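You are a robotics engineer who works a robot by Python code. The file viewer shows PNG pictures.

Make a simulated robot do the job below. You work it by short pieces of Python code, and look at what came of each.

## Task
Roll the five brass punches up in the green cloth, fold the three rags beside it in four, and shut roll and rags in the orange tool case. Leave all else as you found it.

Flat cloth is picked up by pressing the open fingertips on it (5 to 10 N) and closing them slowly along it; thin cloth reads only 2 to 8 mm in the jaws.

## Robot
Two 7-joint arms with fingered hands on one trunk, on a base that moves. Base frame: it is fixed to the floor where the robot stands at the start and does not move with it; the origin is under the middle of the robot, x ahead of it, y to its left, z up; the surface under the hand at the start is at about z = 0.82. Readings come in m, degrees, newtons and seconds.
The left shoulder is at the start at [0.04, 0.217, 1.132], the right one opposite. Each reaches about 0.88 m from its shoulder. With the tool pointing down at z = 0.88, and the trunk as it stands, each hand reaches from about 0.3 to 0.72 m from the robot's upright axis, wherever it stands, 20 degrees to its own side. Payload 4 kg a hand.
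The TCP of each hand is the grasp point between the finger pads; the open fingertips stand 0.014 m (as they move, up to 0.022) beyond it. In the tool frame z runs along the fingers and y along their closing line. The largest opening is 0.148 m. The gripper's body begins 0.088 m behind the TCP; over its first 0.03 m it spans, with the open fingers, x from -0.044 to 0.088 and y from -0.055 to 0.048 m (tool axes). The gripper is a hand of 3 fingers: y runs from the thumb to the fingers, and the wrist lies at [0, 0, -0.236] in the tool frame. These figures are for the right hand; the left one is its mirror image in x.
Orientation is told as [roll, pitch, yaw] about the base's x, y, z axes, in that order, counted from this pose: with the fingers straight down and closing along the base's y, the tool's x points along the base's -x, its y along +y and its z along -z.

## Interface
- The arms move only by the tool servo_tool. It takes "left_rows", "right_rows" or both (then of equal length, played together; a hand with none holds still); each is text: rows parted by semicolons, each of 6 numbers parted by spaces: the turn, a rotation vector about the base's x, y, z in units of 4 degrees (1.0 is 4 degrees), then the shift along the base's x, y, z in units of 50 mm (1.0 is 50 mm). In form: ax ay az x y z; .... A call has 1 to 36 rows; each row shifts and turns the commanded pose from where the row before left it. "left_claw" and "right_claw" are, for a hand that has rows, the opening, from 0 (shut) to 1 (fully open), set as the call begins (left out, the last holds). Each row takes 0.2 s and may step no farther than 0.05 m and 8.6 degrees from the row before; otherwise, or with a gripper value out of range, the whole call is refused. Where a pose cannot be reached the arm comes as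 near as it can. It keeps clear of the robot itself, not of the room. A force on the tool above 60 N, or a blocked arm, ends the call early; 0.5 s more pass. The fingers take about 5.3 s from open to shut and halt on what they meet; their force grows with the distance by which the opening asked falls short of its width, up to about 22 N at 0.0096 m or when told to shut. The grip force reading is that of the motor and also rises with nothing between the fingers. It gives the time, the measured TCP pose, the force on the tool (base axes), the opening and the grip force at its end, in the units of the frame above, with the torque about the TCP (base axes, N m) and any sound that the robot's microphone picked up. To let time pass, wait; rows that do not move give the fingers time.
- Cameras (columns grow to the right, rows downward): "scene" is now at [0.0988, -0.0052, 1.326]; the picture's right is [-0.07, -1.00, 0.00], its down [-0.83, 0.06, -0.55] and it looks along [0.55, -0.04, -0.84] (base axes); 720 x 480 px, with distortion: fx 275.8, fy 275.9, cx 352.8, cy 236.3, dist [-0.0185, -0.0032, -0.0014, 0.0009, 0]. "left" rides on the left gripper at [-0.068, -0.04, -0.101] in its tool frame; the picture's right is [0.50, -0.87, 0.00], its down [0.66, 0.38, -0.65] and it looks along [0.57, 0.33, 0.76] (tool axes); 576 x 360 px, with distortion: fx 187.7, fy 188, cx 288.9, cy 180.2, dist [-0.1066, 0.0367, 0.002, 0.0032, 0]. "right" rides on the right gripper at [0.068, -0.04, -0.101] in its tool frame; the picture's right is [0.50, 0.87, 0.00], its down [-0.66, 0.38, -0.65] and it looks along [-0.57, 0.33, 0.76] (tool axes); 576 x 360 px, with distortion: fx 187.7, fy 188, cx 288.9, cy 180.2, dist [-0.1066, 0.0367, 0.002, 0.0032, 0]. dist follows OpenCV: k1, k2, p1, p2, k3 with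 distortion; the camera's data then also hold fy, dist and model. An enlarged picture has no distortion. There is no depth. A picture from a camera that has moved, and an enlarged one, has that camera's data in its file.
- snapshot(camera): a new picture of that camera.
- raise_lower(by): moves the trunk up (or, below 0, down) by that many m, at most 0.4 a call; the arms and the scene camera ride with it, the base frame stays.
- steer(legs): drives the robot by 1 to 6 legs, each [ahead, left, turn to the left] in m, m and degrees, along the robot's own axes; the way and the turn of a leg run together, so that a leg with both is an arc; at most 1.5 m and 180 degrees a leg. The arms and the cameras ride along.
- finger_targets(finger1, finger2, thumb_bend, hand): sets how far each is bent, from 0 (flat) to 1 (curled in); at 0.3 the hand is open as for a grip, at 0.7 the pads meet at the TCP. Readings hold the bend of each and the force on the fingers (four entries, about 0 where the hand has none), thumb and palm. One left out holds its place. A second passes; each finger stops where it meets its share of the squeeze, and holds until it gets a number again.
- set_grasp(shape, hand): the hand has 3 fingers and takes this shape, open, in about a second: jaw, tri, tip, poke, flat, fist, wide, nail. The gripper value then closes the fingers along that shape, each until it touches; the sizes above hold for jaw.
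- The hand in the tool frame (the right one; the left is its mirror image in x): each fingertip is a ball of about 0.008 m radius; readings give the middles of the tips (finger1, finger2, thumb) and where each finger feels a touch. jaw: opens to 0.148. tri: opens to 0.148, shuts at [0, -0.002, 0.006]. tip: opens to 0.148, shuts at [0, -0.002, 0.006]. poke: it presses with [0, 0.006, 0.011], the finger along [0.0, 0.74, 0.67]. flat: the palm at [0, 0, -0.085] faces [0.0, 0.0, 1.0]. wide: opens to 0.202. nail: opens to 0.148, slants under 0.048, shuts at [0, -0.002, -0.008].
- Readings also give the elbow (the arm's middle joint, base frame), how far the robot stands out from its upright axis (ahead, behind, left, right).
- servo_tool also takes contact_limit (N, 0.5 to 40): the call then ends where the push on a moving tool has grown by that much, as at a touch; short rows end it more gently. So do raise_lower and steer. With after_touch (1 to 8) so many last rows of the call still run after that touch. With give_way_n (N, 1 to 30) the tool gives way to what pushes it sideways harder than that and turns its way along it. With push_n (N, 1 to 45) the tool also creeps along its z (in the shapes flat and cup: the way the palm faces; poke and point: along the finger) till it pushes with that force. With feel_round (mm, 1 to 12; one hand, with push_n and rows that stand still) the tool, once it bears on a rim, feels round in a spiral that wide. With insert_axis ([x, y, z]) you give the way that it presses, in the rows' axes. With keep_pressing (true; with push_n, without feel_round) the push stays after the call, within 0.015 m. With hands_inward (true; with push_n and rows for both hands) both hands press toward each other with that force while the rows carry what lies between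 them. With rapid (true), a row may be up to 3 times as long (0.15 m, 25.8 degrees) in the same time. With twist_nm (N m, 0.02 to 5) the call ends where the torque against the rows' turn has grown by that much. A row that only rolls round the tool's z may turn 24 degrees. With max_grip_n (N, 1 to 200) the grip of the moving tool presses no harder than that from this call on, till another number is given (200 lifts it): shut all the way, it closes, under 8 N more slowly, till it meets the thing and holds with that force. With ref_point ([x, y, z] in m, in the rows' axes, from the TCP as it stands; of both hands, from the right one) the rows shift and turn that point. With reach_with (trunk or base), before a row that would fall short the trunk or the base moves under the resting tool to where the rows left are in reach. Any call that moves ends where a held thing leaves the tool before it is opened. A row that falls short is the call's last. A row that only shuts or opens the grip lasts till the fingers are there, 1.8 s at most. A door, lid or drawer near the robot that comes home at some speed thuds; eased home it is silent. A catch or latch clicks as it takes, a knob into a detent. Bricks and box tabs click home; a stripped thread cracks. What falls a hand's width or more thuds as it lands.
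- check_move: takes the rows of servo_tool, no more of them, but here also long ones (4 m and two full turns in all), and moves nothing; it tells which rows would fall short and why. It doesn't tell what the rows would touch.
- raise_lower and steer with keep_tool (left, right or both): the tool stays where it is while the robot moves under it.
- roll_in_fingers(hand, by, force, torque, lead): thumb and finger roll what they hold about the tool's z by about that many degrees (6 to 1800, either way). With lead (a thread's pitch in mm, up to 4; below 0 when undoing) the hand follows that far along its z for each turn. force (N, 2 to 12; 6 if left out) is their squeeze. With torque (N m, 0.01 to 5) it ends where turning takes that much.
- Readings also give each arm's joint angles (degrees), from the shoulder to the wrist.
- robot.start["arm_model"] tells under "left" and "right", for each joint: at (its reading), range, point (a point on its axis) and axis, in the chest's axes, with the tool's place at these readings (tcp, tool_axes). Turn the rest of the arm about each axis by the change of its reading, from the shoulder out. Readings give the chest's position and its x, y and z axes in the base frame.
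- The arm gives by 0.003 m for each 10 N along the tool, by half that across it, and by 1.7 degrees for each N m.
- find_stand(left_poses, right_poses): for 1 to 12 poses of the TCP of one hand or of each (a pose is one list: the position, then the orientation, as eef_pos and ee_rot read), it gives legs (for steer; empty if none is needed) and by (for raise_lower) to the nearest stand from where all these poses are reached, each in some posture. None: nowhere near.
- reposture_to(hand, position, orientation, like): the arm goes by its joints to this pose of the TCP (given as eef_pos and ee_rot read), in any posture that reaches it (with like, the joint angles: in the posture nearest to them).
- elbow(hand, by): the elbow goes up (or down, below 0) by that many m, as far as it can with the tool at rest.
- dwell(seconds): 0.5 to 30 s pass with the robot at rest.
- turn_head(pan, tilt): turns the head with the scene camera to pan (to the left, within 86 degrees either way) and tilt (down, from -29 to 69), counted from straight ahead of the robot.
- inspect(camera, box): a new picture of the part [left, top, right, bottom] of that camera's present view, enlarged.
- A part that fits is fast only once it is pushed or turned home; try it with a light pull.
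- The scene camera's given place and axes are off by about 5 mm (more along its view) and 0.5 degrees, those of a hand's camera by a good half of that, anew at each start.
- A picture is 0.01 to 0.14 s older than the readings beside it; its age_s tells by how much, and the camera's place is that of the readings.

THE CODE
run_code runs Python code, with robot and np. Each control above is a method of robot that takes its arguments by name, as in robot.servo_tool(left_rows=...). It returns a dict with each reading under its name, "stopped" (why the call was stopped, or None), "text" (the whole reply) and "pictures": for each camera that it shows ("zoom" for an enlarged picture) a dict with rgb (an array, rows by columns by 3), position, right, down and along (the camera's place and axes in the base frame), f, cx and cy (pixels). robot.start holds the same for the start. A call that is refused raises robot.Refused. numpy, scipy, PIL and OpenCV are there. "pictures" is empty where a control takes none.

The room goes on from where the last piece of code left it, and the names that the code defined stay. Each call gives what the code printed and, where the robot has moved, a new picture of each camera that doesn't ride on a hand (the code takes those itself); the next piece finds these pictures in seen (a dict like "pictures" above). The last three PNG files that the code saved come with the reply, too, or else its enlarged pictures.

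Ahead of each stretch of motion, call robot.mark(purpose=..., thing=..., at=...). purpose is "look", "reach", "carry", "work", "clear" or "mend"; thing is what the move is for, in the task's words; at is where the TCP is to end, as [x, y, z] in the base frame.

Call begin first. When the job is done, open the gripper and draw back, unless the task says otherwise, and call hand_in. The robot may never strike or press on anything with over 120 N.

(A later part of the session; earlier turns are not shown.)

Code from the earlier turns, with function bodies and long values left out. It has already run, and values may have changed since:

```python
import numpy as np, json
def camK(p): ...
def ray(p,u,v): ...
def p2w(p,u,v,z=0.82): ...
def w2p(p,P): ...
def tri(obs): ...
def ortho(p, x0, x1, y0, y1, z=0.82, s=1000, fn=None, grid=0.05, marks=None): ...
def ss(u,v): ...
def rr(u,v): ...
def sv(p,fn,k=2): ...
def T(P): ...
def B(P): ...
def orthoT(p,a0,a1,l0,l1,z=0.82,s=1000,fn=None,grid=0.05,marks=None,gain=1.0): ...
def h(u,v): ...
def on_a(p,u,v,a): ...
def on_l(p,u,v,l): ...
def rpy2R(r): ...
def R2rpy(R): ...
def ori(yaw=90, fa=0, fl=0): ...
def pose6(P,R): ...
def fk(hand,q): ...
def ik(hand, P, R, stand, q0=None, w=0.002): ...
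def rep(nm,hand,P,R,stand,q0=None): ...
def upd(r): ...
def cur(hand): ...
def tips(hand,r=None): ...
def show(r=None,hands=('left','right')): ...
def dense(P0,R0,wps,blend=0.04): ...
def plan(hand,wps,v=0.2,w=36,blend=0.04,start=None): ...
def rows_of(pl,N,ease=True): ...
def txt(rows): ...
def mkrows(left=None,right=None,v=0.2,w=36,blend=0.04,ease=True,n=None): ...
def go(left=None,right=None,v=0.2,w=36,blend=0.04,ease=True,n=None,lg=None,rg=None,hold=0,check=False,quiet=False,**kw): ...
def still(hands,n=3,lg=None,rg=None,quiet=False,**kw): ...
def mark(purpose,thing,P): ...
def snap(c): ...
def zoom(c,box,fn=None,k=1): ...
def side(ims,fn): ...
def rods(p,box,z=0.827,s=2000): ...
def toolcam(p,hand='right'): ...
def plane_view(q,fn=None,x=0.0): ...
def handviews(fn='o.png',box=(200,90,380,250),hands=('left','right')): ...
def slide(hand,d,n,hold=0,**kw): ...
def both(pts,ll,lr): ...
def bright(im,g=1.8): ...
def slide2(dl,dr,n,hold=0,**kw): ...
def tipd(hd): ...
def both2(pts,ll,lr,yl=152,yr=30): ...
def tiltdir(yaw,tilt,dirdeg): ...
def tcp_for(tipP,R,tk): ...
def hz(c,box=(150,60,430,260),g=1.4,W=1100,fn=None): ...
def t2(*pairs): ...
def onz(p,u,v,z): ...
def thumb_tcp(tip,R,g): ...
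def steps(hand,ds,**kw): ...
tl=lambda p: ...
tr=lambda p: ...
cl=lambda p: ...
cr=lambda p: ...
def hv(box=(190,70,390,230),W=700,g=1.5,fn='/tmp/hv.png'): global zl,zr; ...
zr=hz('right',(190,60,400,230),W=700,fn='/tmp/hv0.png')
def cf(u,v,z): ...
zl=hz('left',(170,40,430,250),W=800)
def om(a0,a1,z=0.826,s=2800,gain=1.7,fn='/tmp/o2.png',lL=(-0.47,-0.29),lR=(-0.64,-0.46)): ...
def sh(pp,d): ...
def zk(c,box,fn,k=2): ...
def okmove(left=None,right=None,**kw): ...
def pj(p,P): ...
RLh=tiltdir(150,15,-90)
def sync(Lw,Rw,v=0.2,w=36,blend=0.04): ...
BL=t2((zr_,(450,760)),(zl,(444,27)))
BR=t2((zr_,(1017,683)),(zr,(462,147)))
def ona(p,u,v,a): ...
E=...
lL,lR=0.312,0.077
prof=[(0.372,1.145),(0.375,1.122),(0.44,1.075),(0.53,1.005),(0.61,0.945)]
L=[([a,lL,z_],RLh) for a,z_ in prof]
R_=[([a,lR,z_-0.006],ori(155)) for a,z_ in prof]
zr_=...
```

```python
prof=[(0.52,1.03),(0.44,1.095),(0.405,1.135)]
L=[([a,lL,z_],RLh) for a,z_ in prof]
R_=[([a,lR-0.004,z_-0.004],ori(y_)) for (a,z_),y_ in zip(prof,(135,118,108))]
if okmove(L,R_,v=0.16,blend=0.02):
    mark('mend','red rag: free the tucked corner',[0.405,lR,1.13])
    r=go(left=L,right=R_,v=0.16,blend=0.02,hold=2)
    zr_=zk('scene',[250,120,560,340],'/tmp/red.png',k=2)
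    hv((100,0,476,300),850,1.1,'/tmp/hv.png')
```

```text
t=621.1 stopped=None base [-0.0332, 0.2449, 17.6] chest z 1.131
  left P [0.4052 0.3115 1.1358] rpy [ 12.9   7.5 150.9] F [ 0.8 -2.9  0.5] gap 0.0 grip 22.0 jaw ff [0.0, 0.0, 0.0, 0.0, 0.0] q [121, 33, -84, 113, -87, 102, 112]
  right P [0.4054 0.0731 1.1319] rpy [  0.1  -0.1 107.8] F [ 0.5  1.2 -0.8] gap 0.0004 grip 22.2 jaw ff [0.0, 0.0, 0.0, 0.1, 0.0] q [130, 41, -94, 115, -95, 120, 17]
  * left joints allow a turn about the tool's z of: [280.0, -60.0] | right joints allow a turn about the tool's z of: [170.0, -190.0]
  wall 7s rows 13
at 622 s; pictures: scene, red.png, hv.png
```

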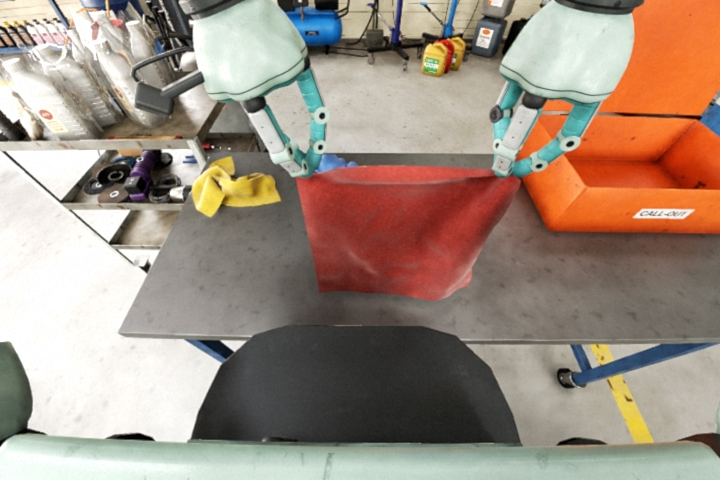

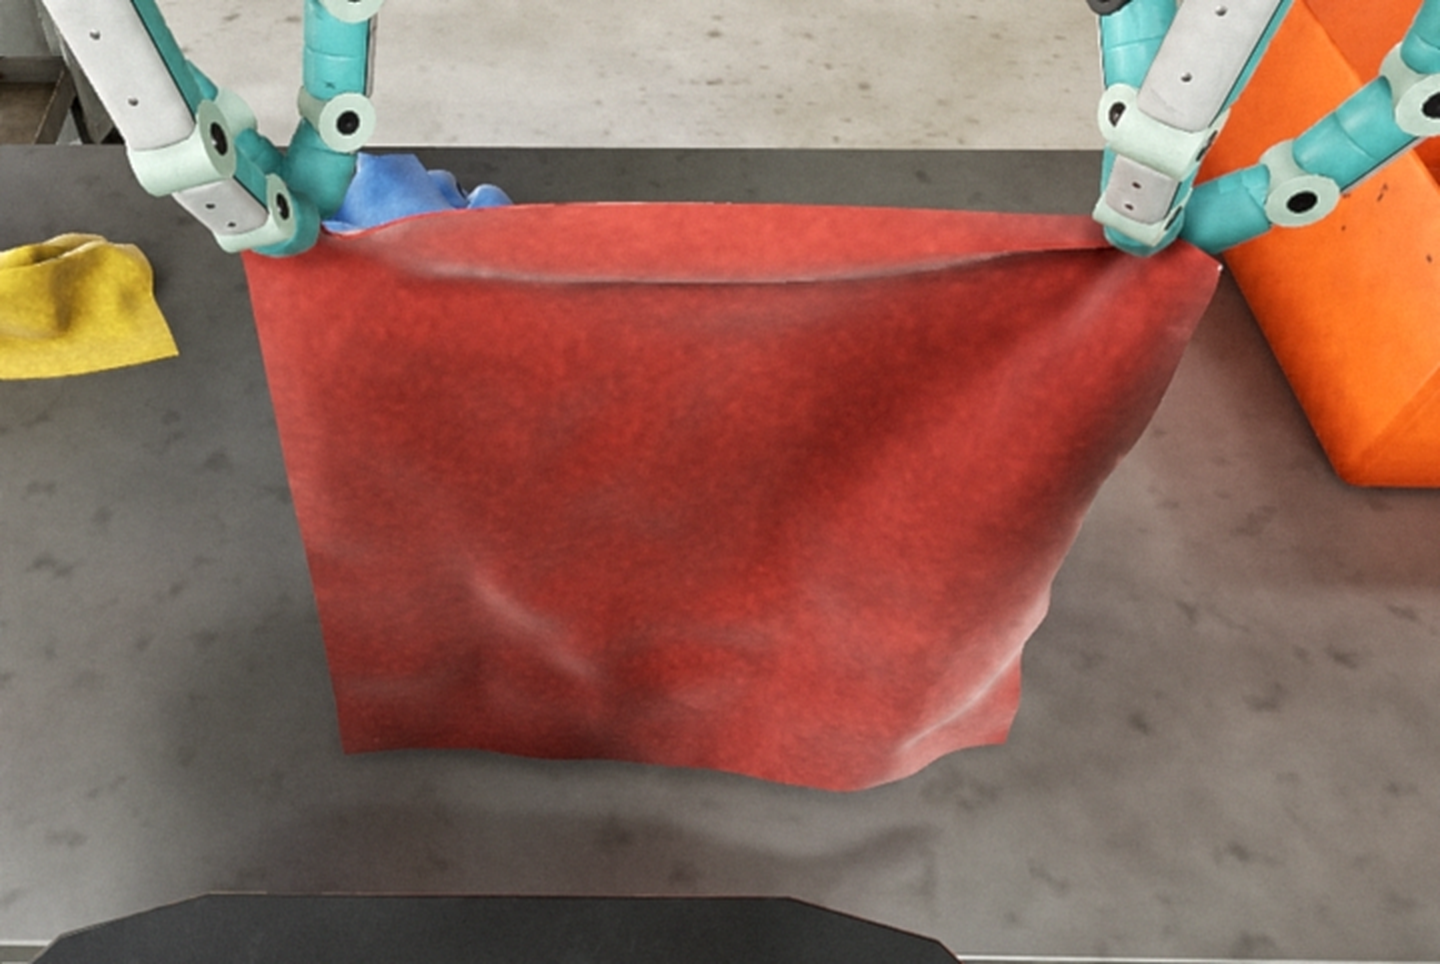

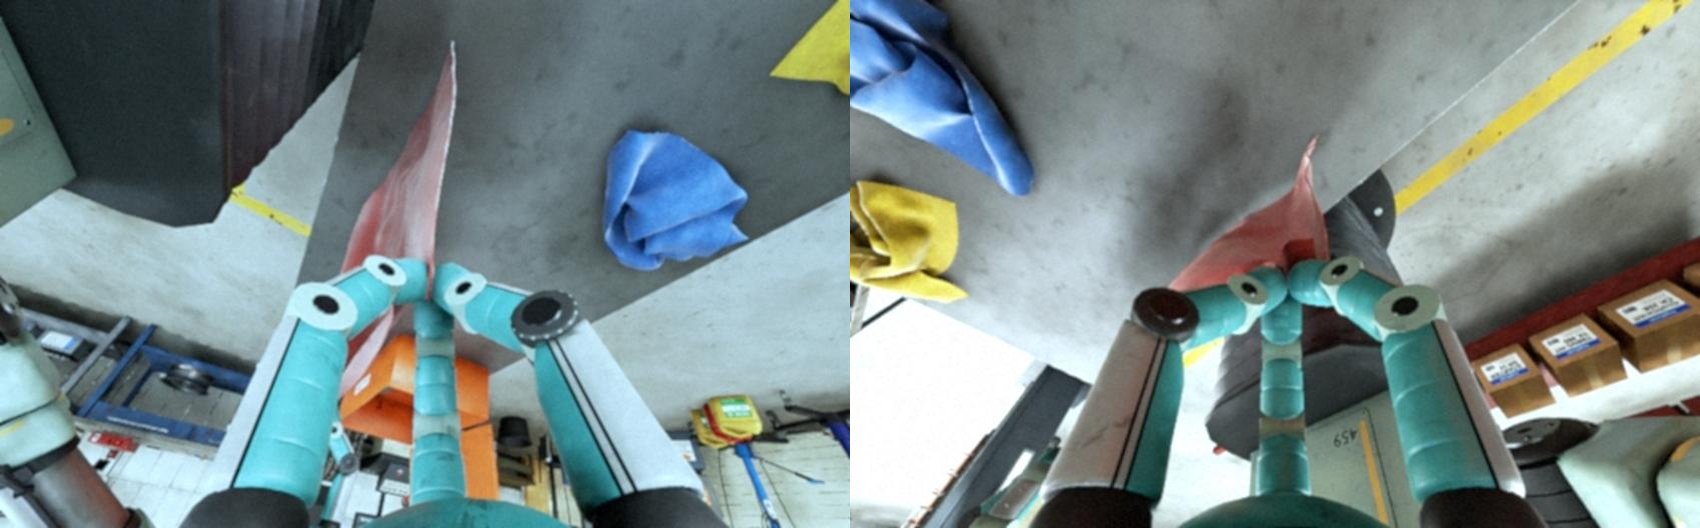

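```python
prof=[(0.415,1.118),(0.47,1.085),(0.55,1.01),(0.62,0.945)]
L=[([a,lL,z_],RLh) for a,z_ in prof]
R_=[([a,lR-0.004,z_-0.002],ori(y_)) for (a,z_),y_ in zip(prof,(108,108,115,125))]
if okmove(L,R_,v=0.14,blend=0.02):
    mark('work','red rag: lay the lower half flat',[0.62,lR,0.94])
    r=go(left=L,right=R_,v=0.14,blend=0.02,hold=2)
    zr_=zk('scene',[260,130,520,330],'/tmp/red.png',k=2)
    o=orthoT(snap('scene'),0.30,0.70,-0.05,0.42,z=0.822,s=2500,grid=0.02,fn='/tmp/o.png',marks=[cur('left')[0],cur('right')[0]])
```

```text
t=626.6 stopped=None base [-0.0332, 0.2449, 17.6] chest z 1.131
  left P [0.6198 0.312  0.9442] rpy [ 13.4   7.6 150.8] F [ 0.4 -2.4  1.7] gap 0.0 grip 22.2 jaw ff [0.0, 0.0, 0.0, 0.0, 0.1] q [99, 22, -98, 75, -98, 90, 84]
  right P [0.6192 0.0734 0.9423] rpy [  0.2   0.3 125.1] F [-0.1  0.9  0. ] gap 0.0004 grip 21.6 jaw ff [0.0, 0.0, 0.0, 0.0, 0.1] q [105, 28, -107, 79, -106, 100, -17]
  * left joints allow a turn about the tool's z of: [250.0, -90.0] | right joints allow a turn about the tool's z of: [210.0, -150.0]
  wall 7s rows 15
at 627 s; pictures: scene, red.png, o.png
```

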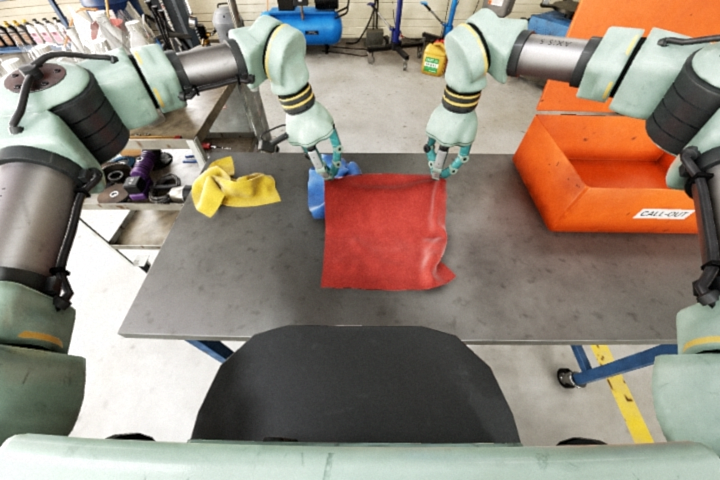

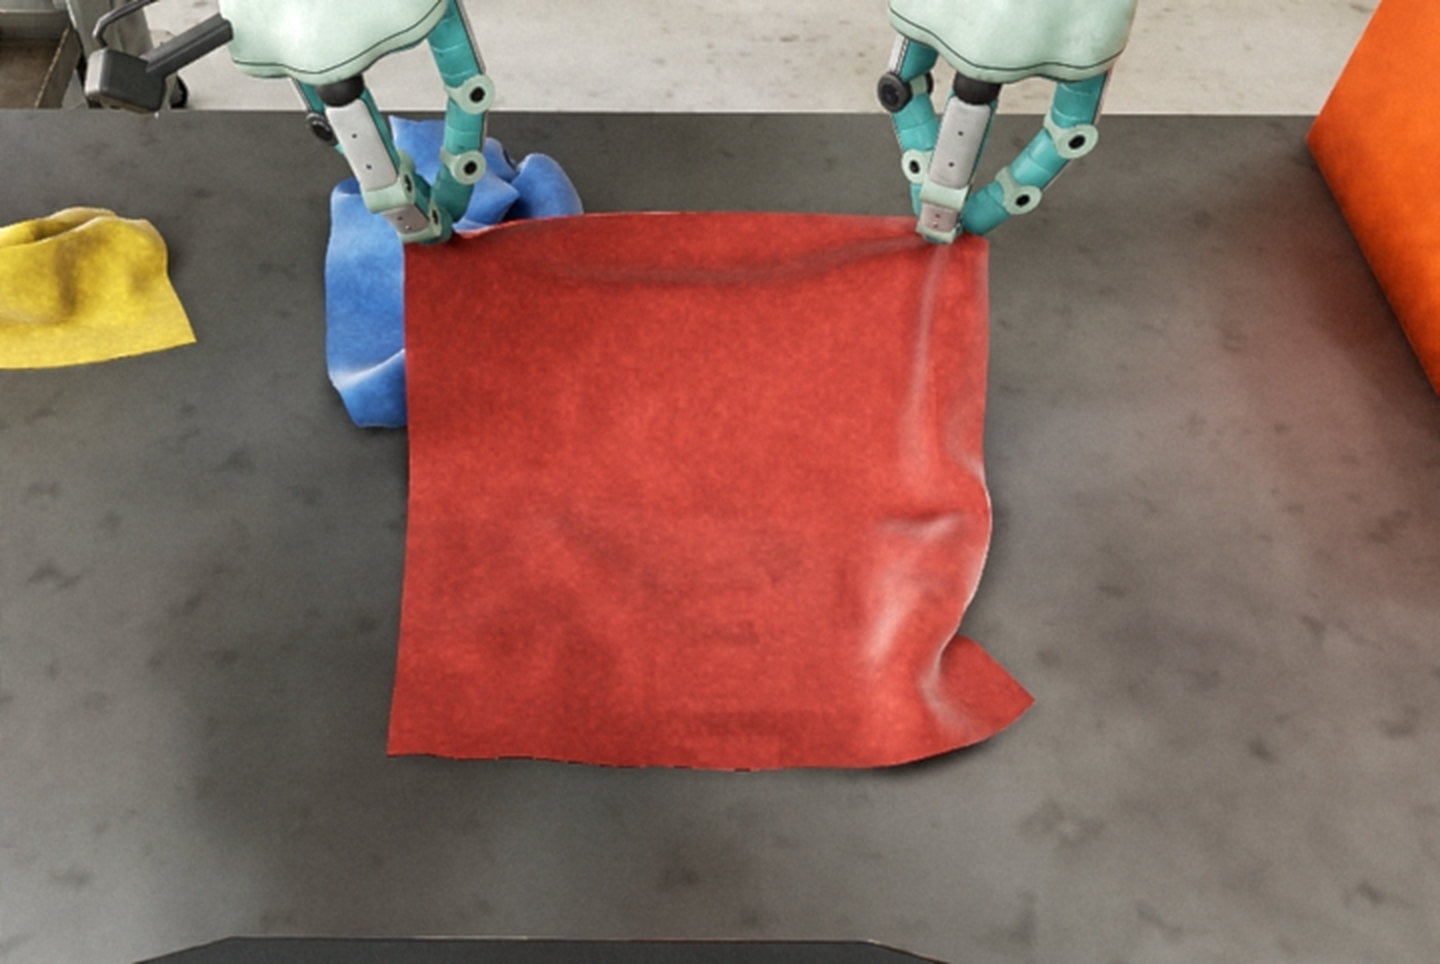

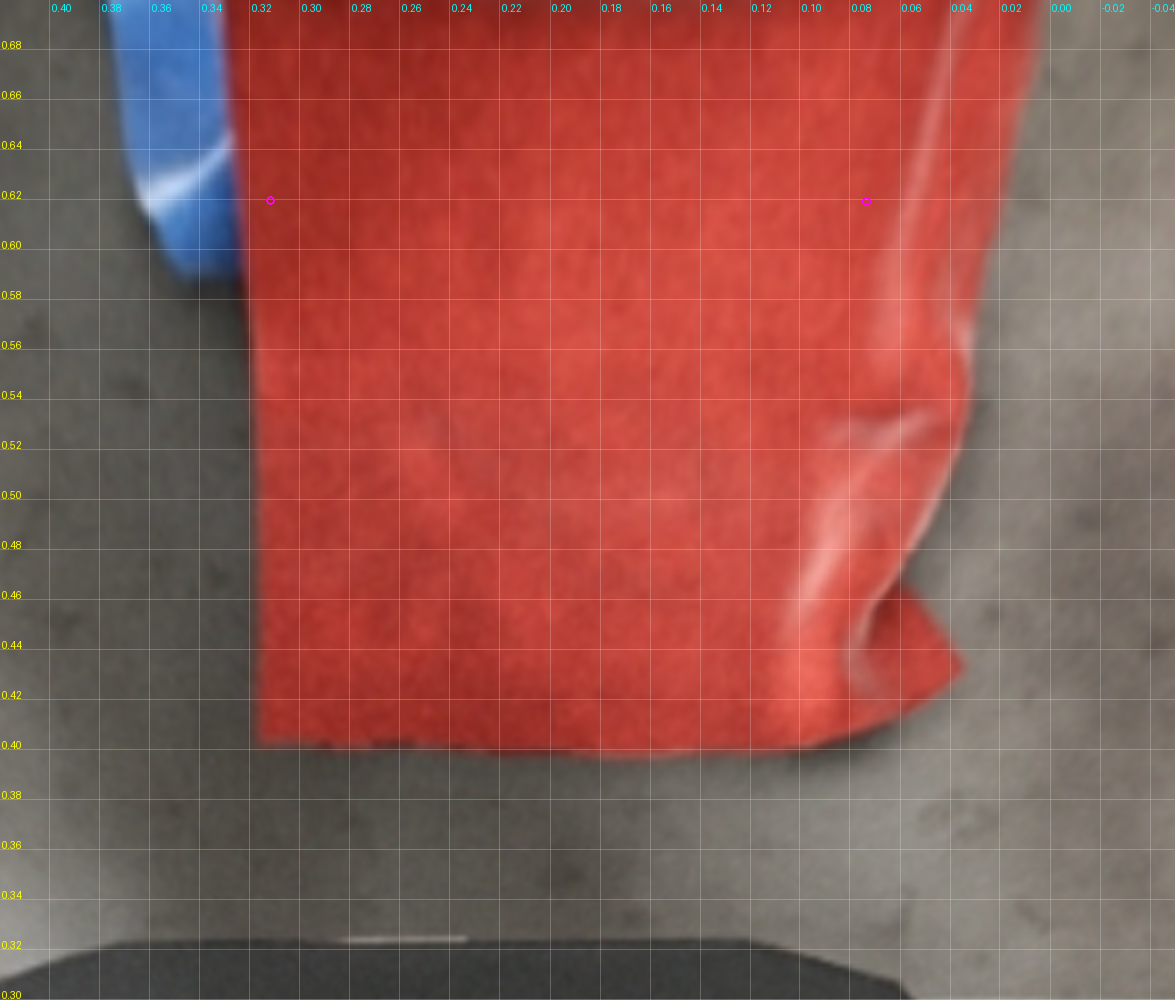

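```python
RLf=ori(150,8,-12)
L=[([0.555,0.311,0.942],RLh),([0.485,0.310,0.917],RLf),([0.44,0.309,0.878],RLf),([0.422,0.308,0.846],RLf)]
R_=[([0.56,0.072,0.935],ori(132,5)),([0.495,0.071,0.912],ori(140,10)),([0.455,0.070,0.882],ori(147,14)),([0.437,0.069,0.856],ori(150,15))]
if okmove(L,R_,v=0.12,blend=0.02):
    mark('work','red rag: first fold',[0.437,0.069,0.856])
    r=go(left=L,right=R_,v=0.12,blend=0.02,hold=1)
    zr_=zk('scene',[280,185,500,330],'/tmp/red.png',k=2)
    hv((100,0,476,300),850,1.1,'/tmp/hv.png')
    o=orthoT(snap('scene'),0.33,0.63,-0.05,0.42,z=0.826,s=2500,grid=0.02,fn='/tmp/o.png',marks=[cur('left')[0],cur('right')[0]])
```

```text
t=629.4 stopped=None base [-0.0332, 0.2449, 17.6] chest z 1.1318
  left P [0.4213 0.3081 0.8464] rpy [  6.4  12.7 150.8] F [ 0.4 -2.3  0.8] gap 0.0 grip 21.9 jaw ff [0.1, 0.0, 0.0, 0.0, 0.0] q [91, 31, -104, 130, -132, 82, 139]
  right P [0.437  0.0693 0.8563] rpy [ -8.1  13.  149. ] F [1.4 1.3 0.6] gap 0.0004 grip 21.9 jaw ff [0.0, 0.1, 0.0, 0.0, 0.0] q [100, 44, -114, 138, -140, 89, 13]
  * left joints allow a turn about the tool's z of: [350.0, -70.0] | right joints allow a turn about the tool's z of: [190.0, -210.0]
  wall 9s rows 13
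at 629 s; pictures: scene, red.png, hv.png, o.png
```

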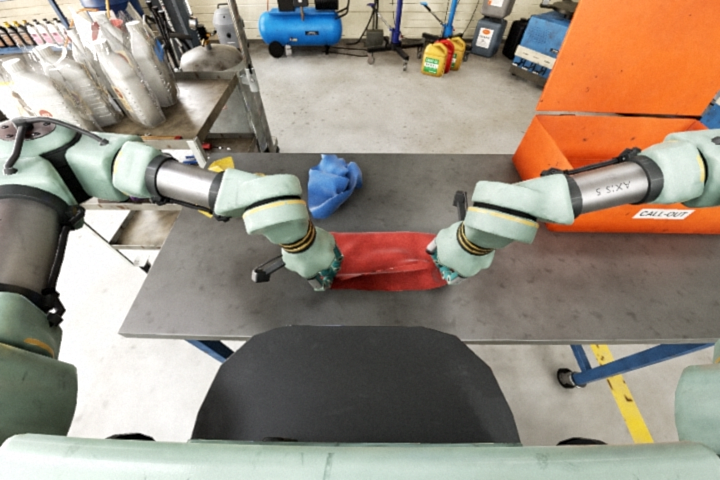

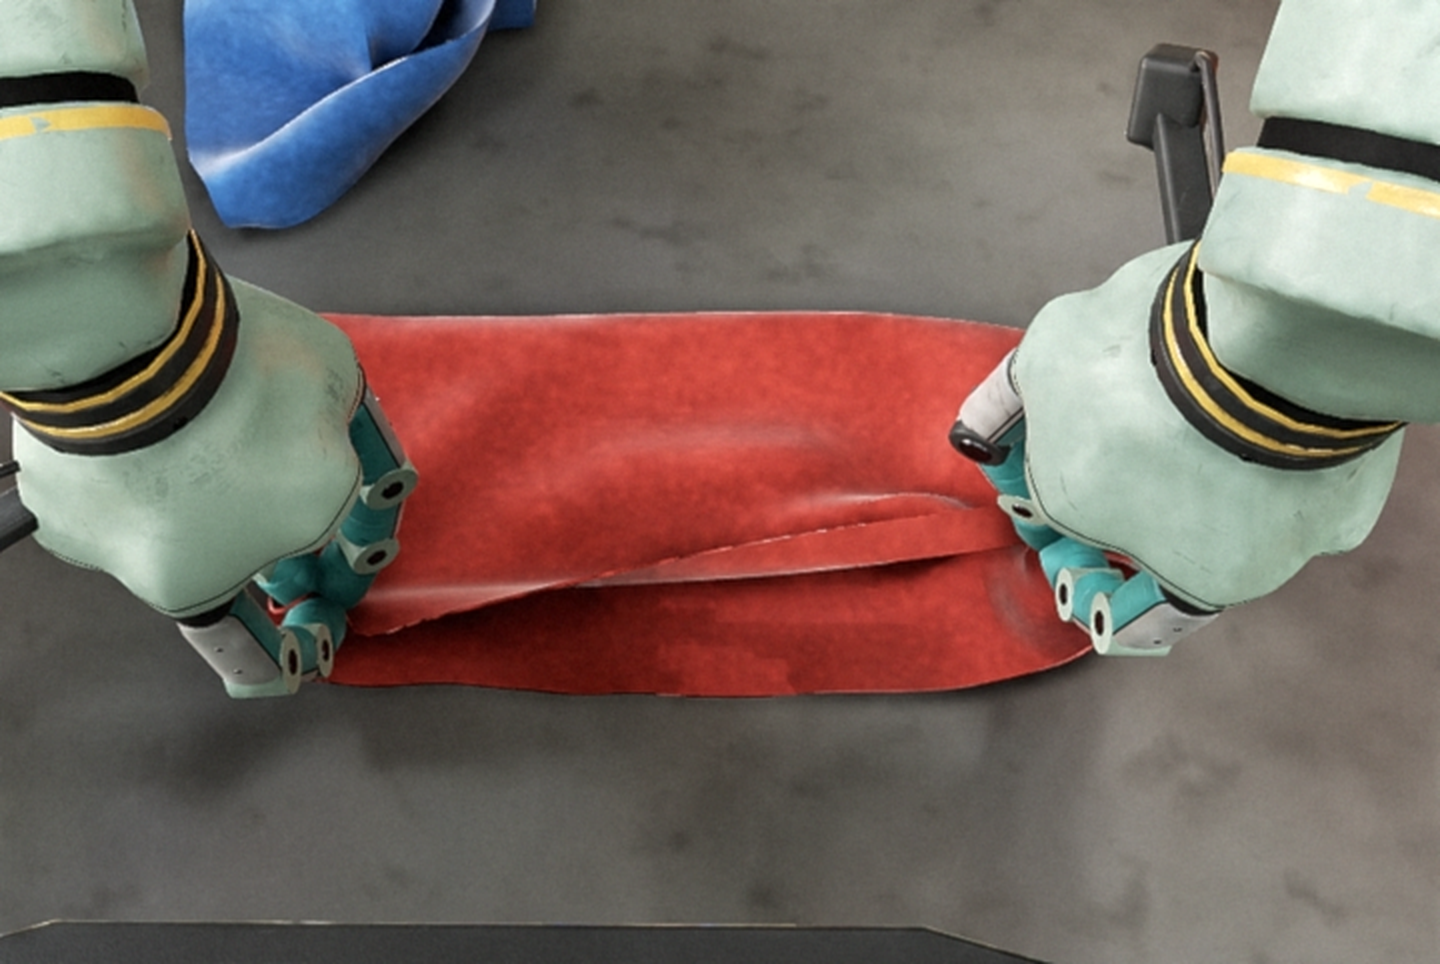

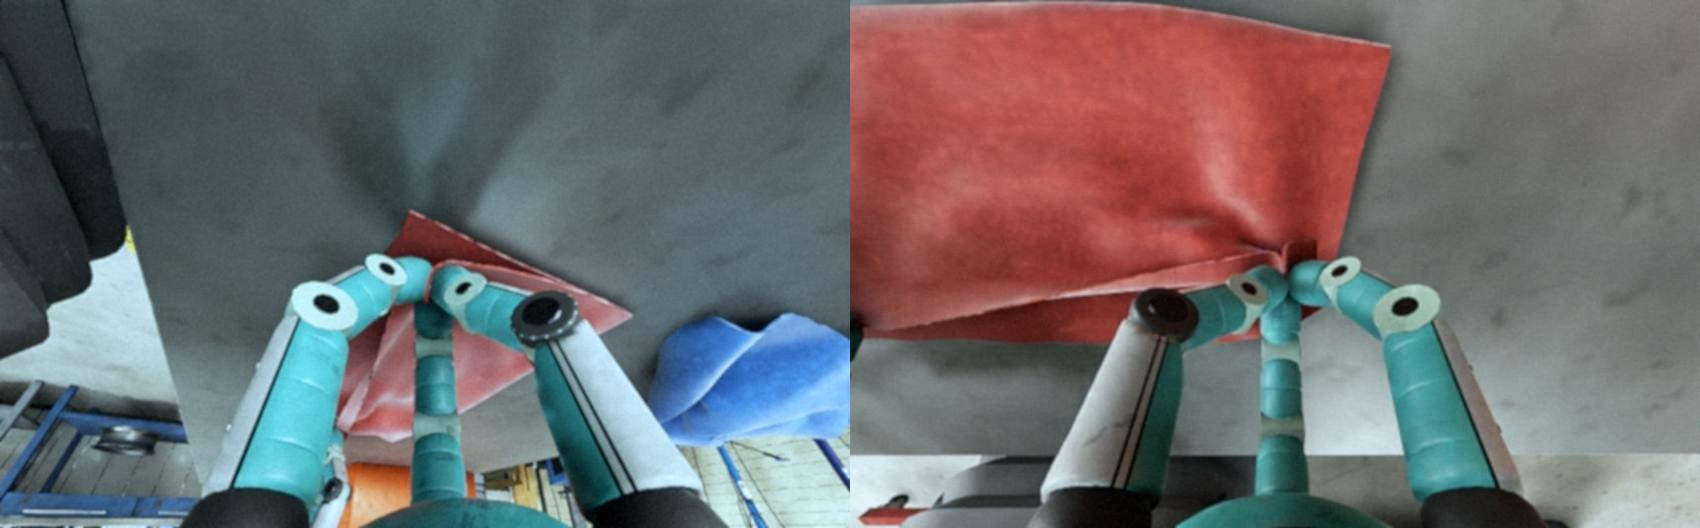

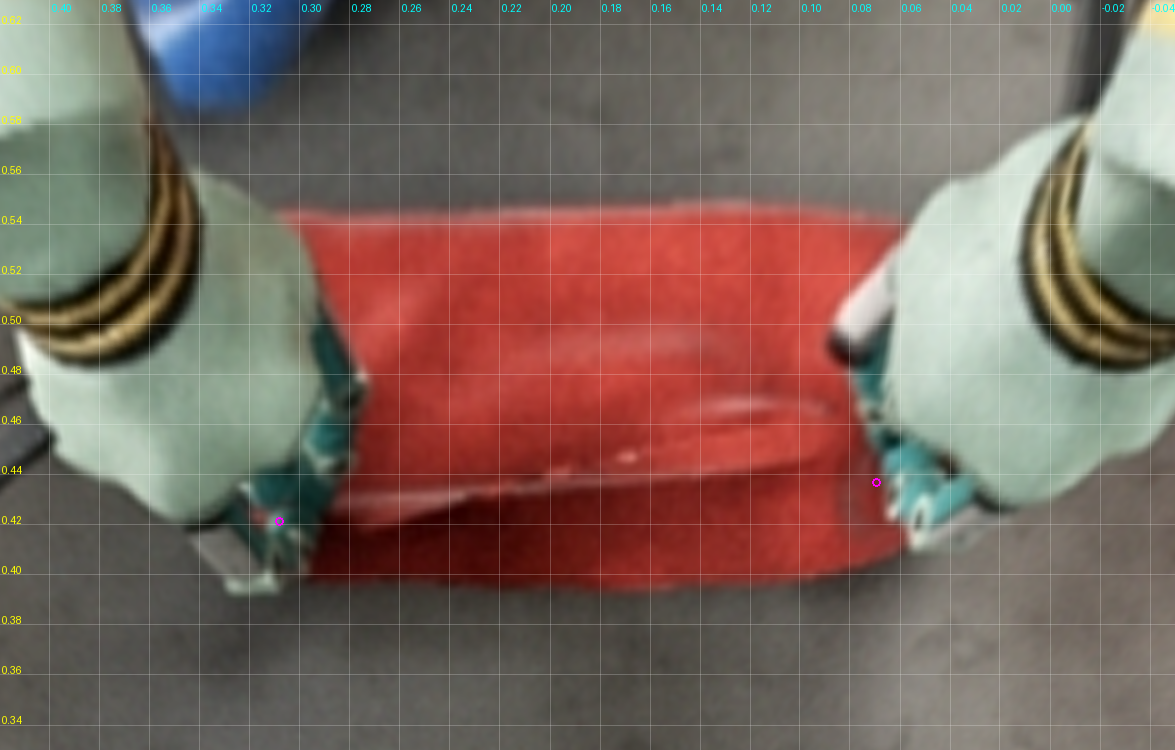

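```python
mark('clear','red rag',[0.39,0.045,0.91])
r=still(('left','right'),3,lg=0.016,rg=0.014,quiet=True)
L=[([0.405,0.313,0.846],ori(150,5,-12)),([0.392,0.322,0.852],ori(148,2,-10)),([0.40,0.37,0.93],ori(135,0,-5))]
R_=[([0.412,0.058,0.852],ori(150,10)),([0.388,0.042,0.852],ori(150,4)),([0.395,0.0,0.93],ori(135,0))]
if okmove(L,R_,v=0.08,blend=0.012):
    r=go(left=L,right=R_,v=0.08,blend=0.012,hold=1)
    zr_=zk('scene',[280,195,500,330],'/tmp/red.png',k=2)
    hv((100,0,476,300),850,1.1,'/tmp/hv.png')
    o=orthoT(snap('scene'),0.33,0.63,-0.05,0.42,z=0.826,s=2500,grid=0.02,fn='/tmp/o.png')
```

```text
t=633.4 stopped=None base [-0.0332, 0.2449, 17.6] chest z 1.1323
  left P [0.4004 0.3695 0.9301] rpy [  3.4   3.8 135.3] F [0.7 0.4 1.6] gap 0.0162 grip 0.1 jaw ff [0.1, 0.0, 0.0, 0.0, 0.0] q [107, 37, -103, 131, -108, 88, 110]
  right P [ 0.3949 -0.0003  0.9302] rpy [ -0.1  -0.3 135.1] F [ 0.3 -0.3 -0.9] gap 0.0151 grip 0.2 jaw ff [0.1, 0.0, 0.0, 0.0, 0.0] q [113, 57, -110, 134, -112, 97, 1]
  * left joints allow a turn about the tool's z of: [280.0, -100.0] | right joints allow a turn about the tool's z of: [210.0, -180.0]
  wall 7s rows 12
at 633 s; pictures: scene, red.png, hv.png, o.png
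```

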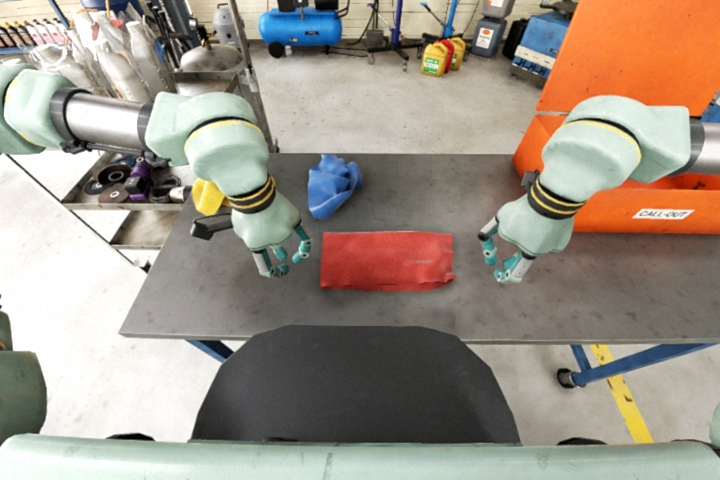

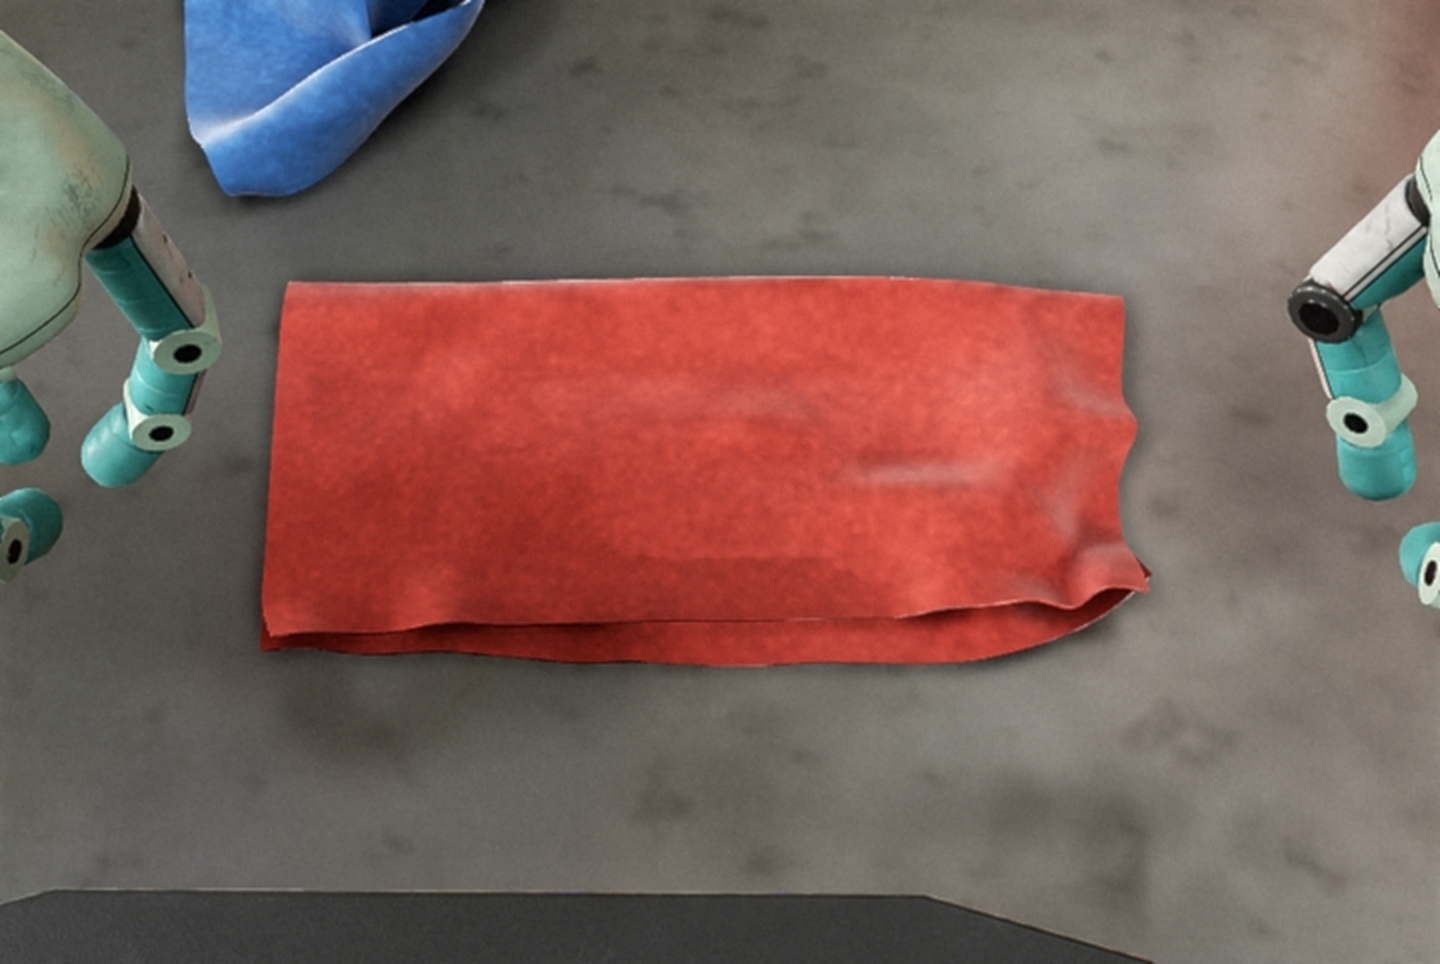

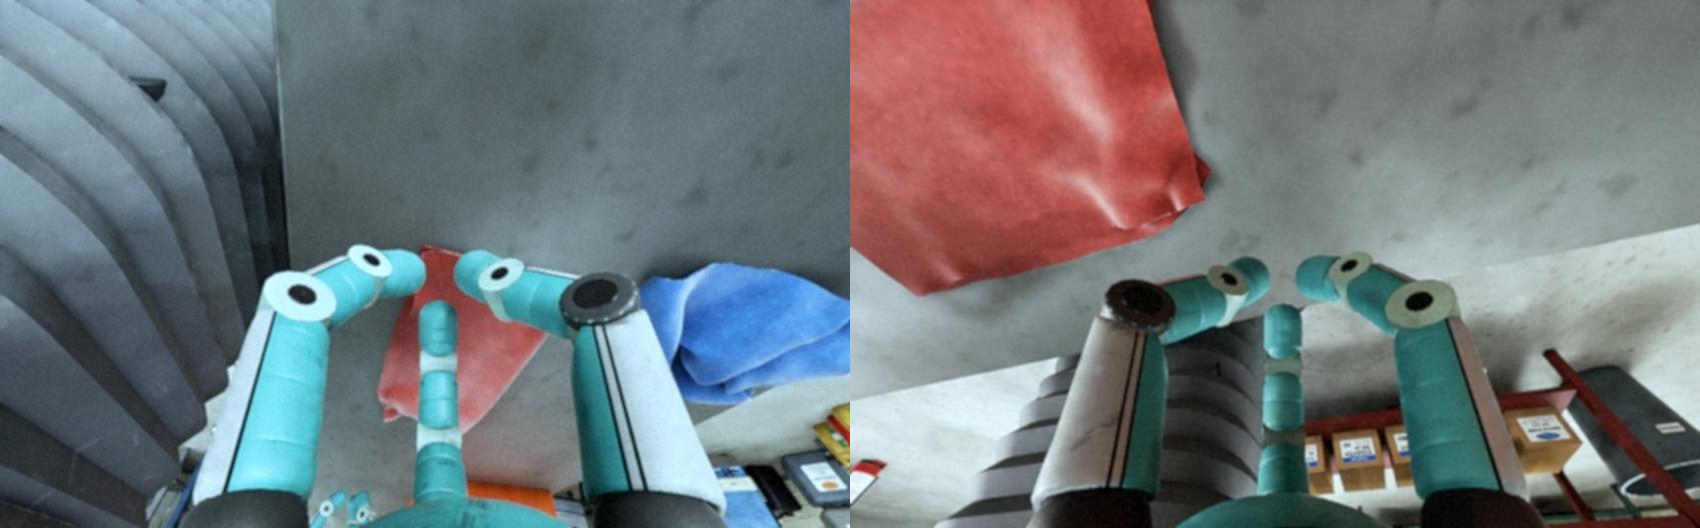

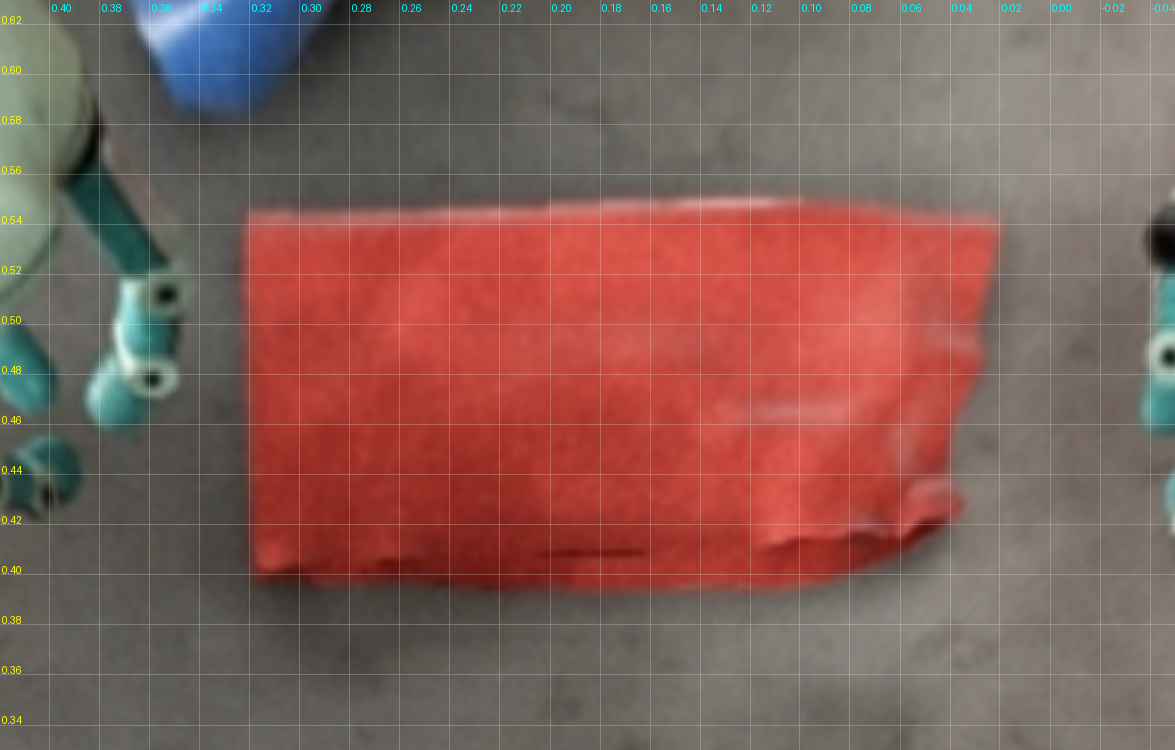

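```python
L=[([0.45,0.53,1.03],ori(100))]
R_=[([0.44,0.18,0.925],ori(126)),([0.472,0.29,0.89],ori(120)),([0.472,0.296,0.858],ori(120))]
if okmove(L,R_,v=0.2,blend=0.03):
    mark('reach','red rag: end of the folded strip',[0.472,0.296,0.838])
    r=go(left=L,right=R_,v=0.2,blend=0.03,rg=0.055,lg=0.04,hold=1)
    print(tips('right'))
    o=orthoT(snap('right'),0.38,0.56,0.22,0.38,z=0.824,s=4500,grid=0.01,gain=1.2,marks=tips('right'),fn='/tmp/o.png')
```

```text
t=636.7 stopped=None base [-0.0332, 0.2449, 17.6] chest z 1.1323
  left P [0.4505 0.5312 1.0298] rpy [ 0.4 -0.2 99.7] F [0.5 0.9 0.6] gap 0.0401 grip 0.1 jaw ff [0.0, 0.0, 0.1, 0.0, 0.0] q [127, 54, -113, 115, -102, 107, 32]
  right P [0.4718 0.2967 0.8585] rpy [  0.    0.4 120.2] F [ 0.4 -0.2  0.2] gap 0.055 grip 0.2 jaw ff [0.0, 0.1, 0.0, 0.0, 0.0] q [95, 6, -103, 98, -115, 93, 34]
  * left joints allow a turn about the tool's z of: [200.0, -140.0] | right joints allow a turn about the tool's z of: [170.0, -210.0]
  wall 3s rows 12
[[0.4721 0.2599 0.853 ]
 [0.4403 0.3144 0.8525]
 [0.5018 0.3139 0.8526]]
at 637 s; pictures: scene, o.png
```

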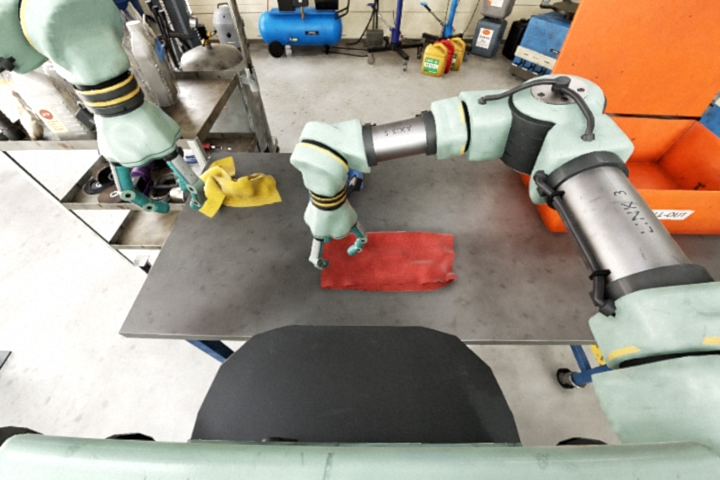

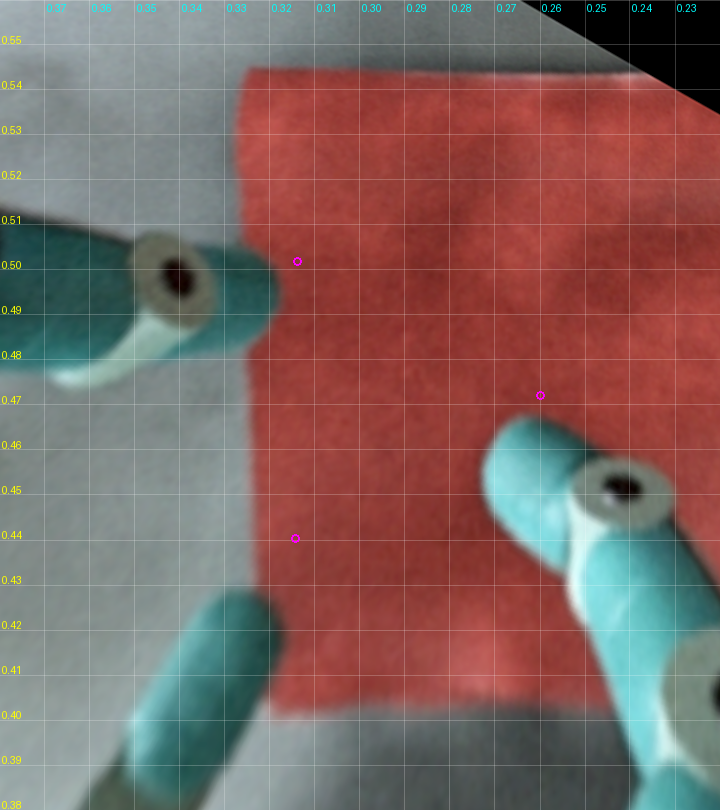

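```python
mark('work','red rag: pinch both layers',[0.472,0.29,0.838])
r=go(right=[([0.472,0.297,0.844],ori(120))],v=0.05,quiet=True)
r=slide('right',[0,0,-0.01],4,contact_limit=3)
r=still('right',2,push_n=8,quiet=True)
r=slide('right',[0,-0.012,0],10,hold=1,right_claw=0,push_n=8)
tipd('right')
mark('carry','red rag',[0.472,0.26,0.92])
r=go(right=[([0.472,0.28,0.87],ori(120)),([0.472,0.262,0.92],ori(120))],v=0.1,hold=1)
tipd('right')
zr_=zk('scene',[270,185,490,330],'/tmp/red.png',k=2)
hv((100,0,476,300),850,1.1,'/tmp/hv.png')
```

```text
t=639.3 stopped=stopped in row 4 (right hand): the force on the tool changed by as much as was asked; the commanded pose now lies on the row's line, as far along as the tool got base [-0.0332, 0.2449, 17.6] chest z 1.1323
  right P [0.4724 0.2966 0.8371] rpy [ -0.1   0.  119.7] F [ 0.1 -0.7  2.3] gap 0.0552 grip 0.0 jaw ff [0.0, 0.0, 0.0, 0.0, 0.1] q [92, 6, -104, 98, -117, 91, 35]
  * right joints allow a turn about the tool's z of: [170.0, -210.0] | stopped in row 4 (right hand): the force on the tool changed by as much as was asked; the commanded pose now lies on the row's line, as far along as the tool got
t=642.4 stopped=None base [-0.0332, 0.245, 17.6] chest z 1.1323
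  right P [0.4724 0.2855 0.8363] rpy [ -0.1  -0.1 119.7] F [ 0.5 -0.5  5.9] gap 0.0089 grip 21.4 jaw ff [0.0, 0.1, 0.1, 0.1, 0.0] q [92, 8, -104, 99, -117, 90, 35]
  * right joints allow a turn about the tool's z of: [170.0, -210.0]
right tip dist [0.0199, 0.0163, 0.0169] mid [0.4713 0.2855 0.8316]
t=644.2 stopped=None base [-0.0332, 0.2449, 17.6] chest z 1.1323
  right P [0.4719 0.2617 0.9176] rpy [  0.1  -0.1 120.2] F [ 0.6 -0.4 -0.9] gap 0.0086 grip 21.8 jaw ff [0.0, 0.0, 0.1, 0.0, 0.1] q [101, 12, -100, 103, -110, 96, 31]
  * right joints allow a turn about the tool's z of: [170.0, -200.0]
  wall 7s rows 8
right tip dist [0.0195, 0.0163, 0.0177] mid [0.4705 0.2614 0.9129]
at 644 s; pictures: scene, red.png, hv.png
```

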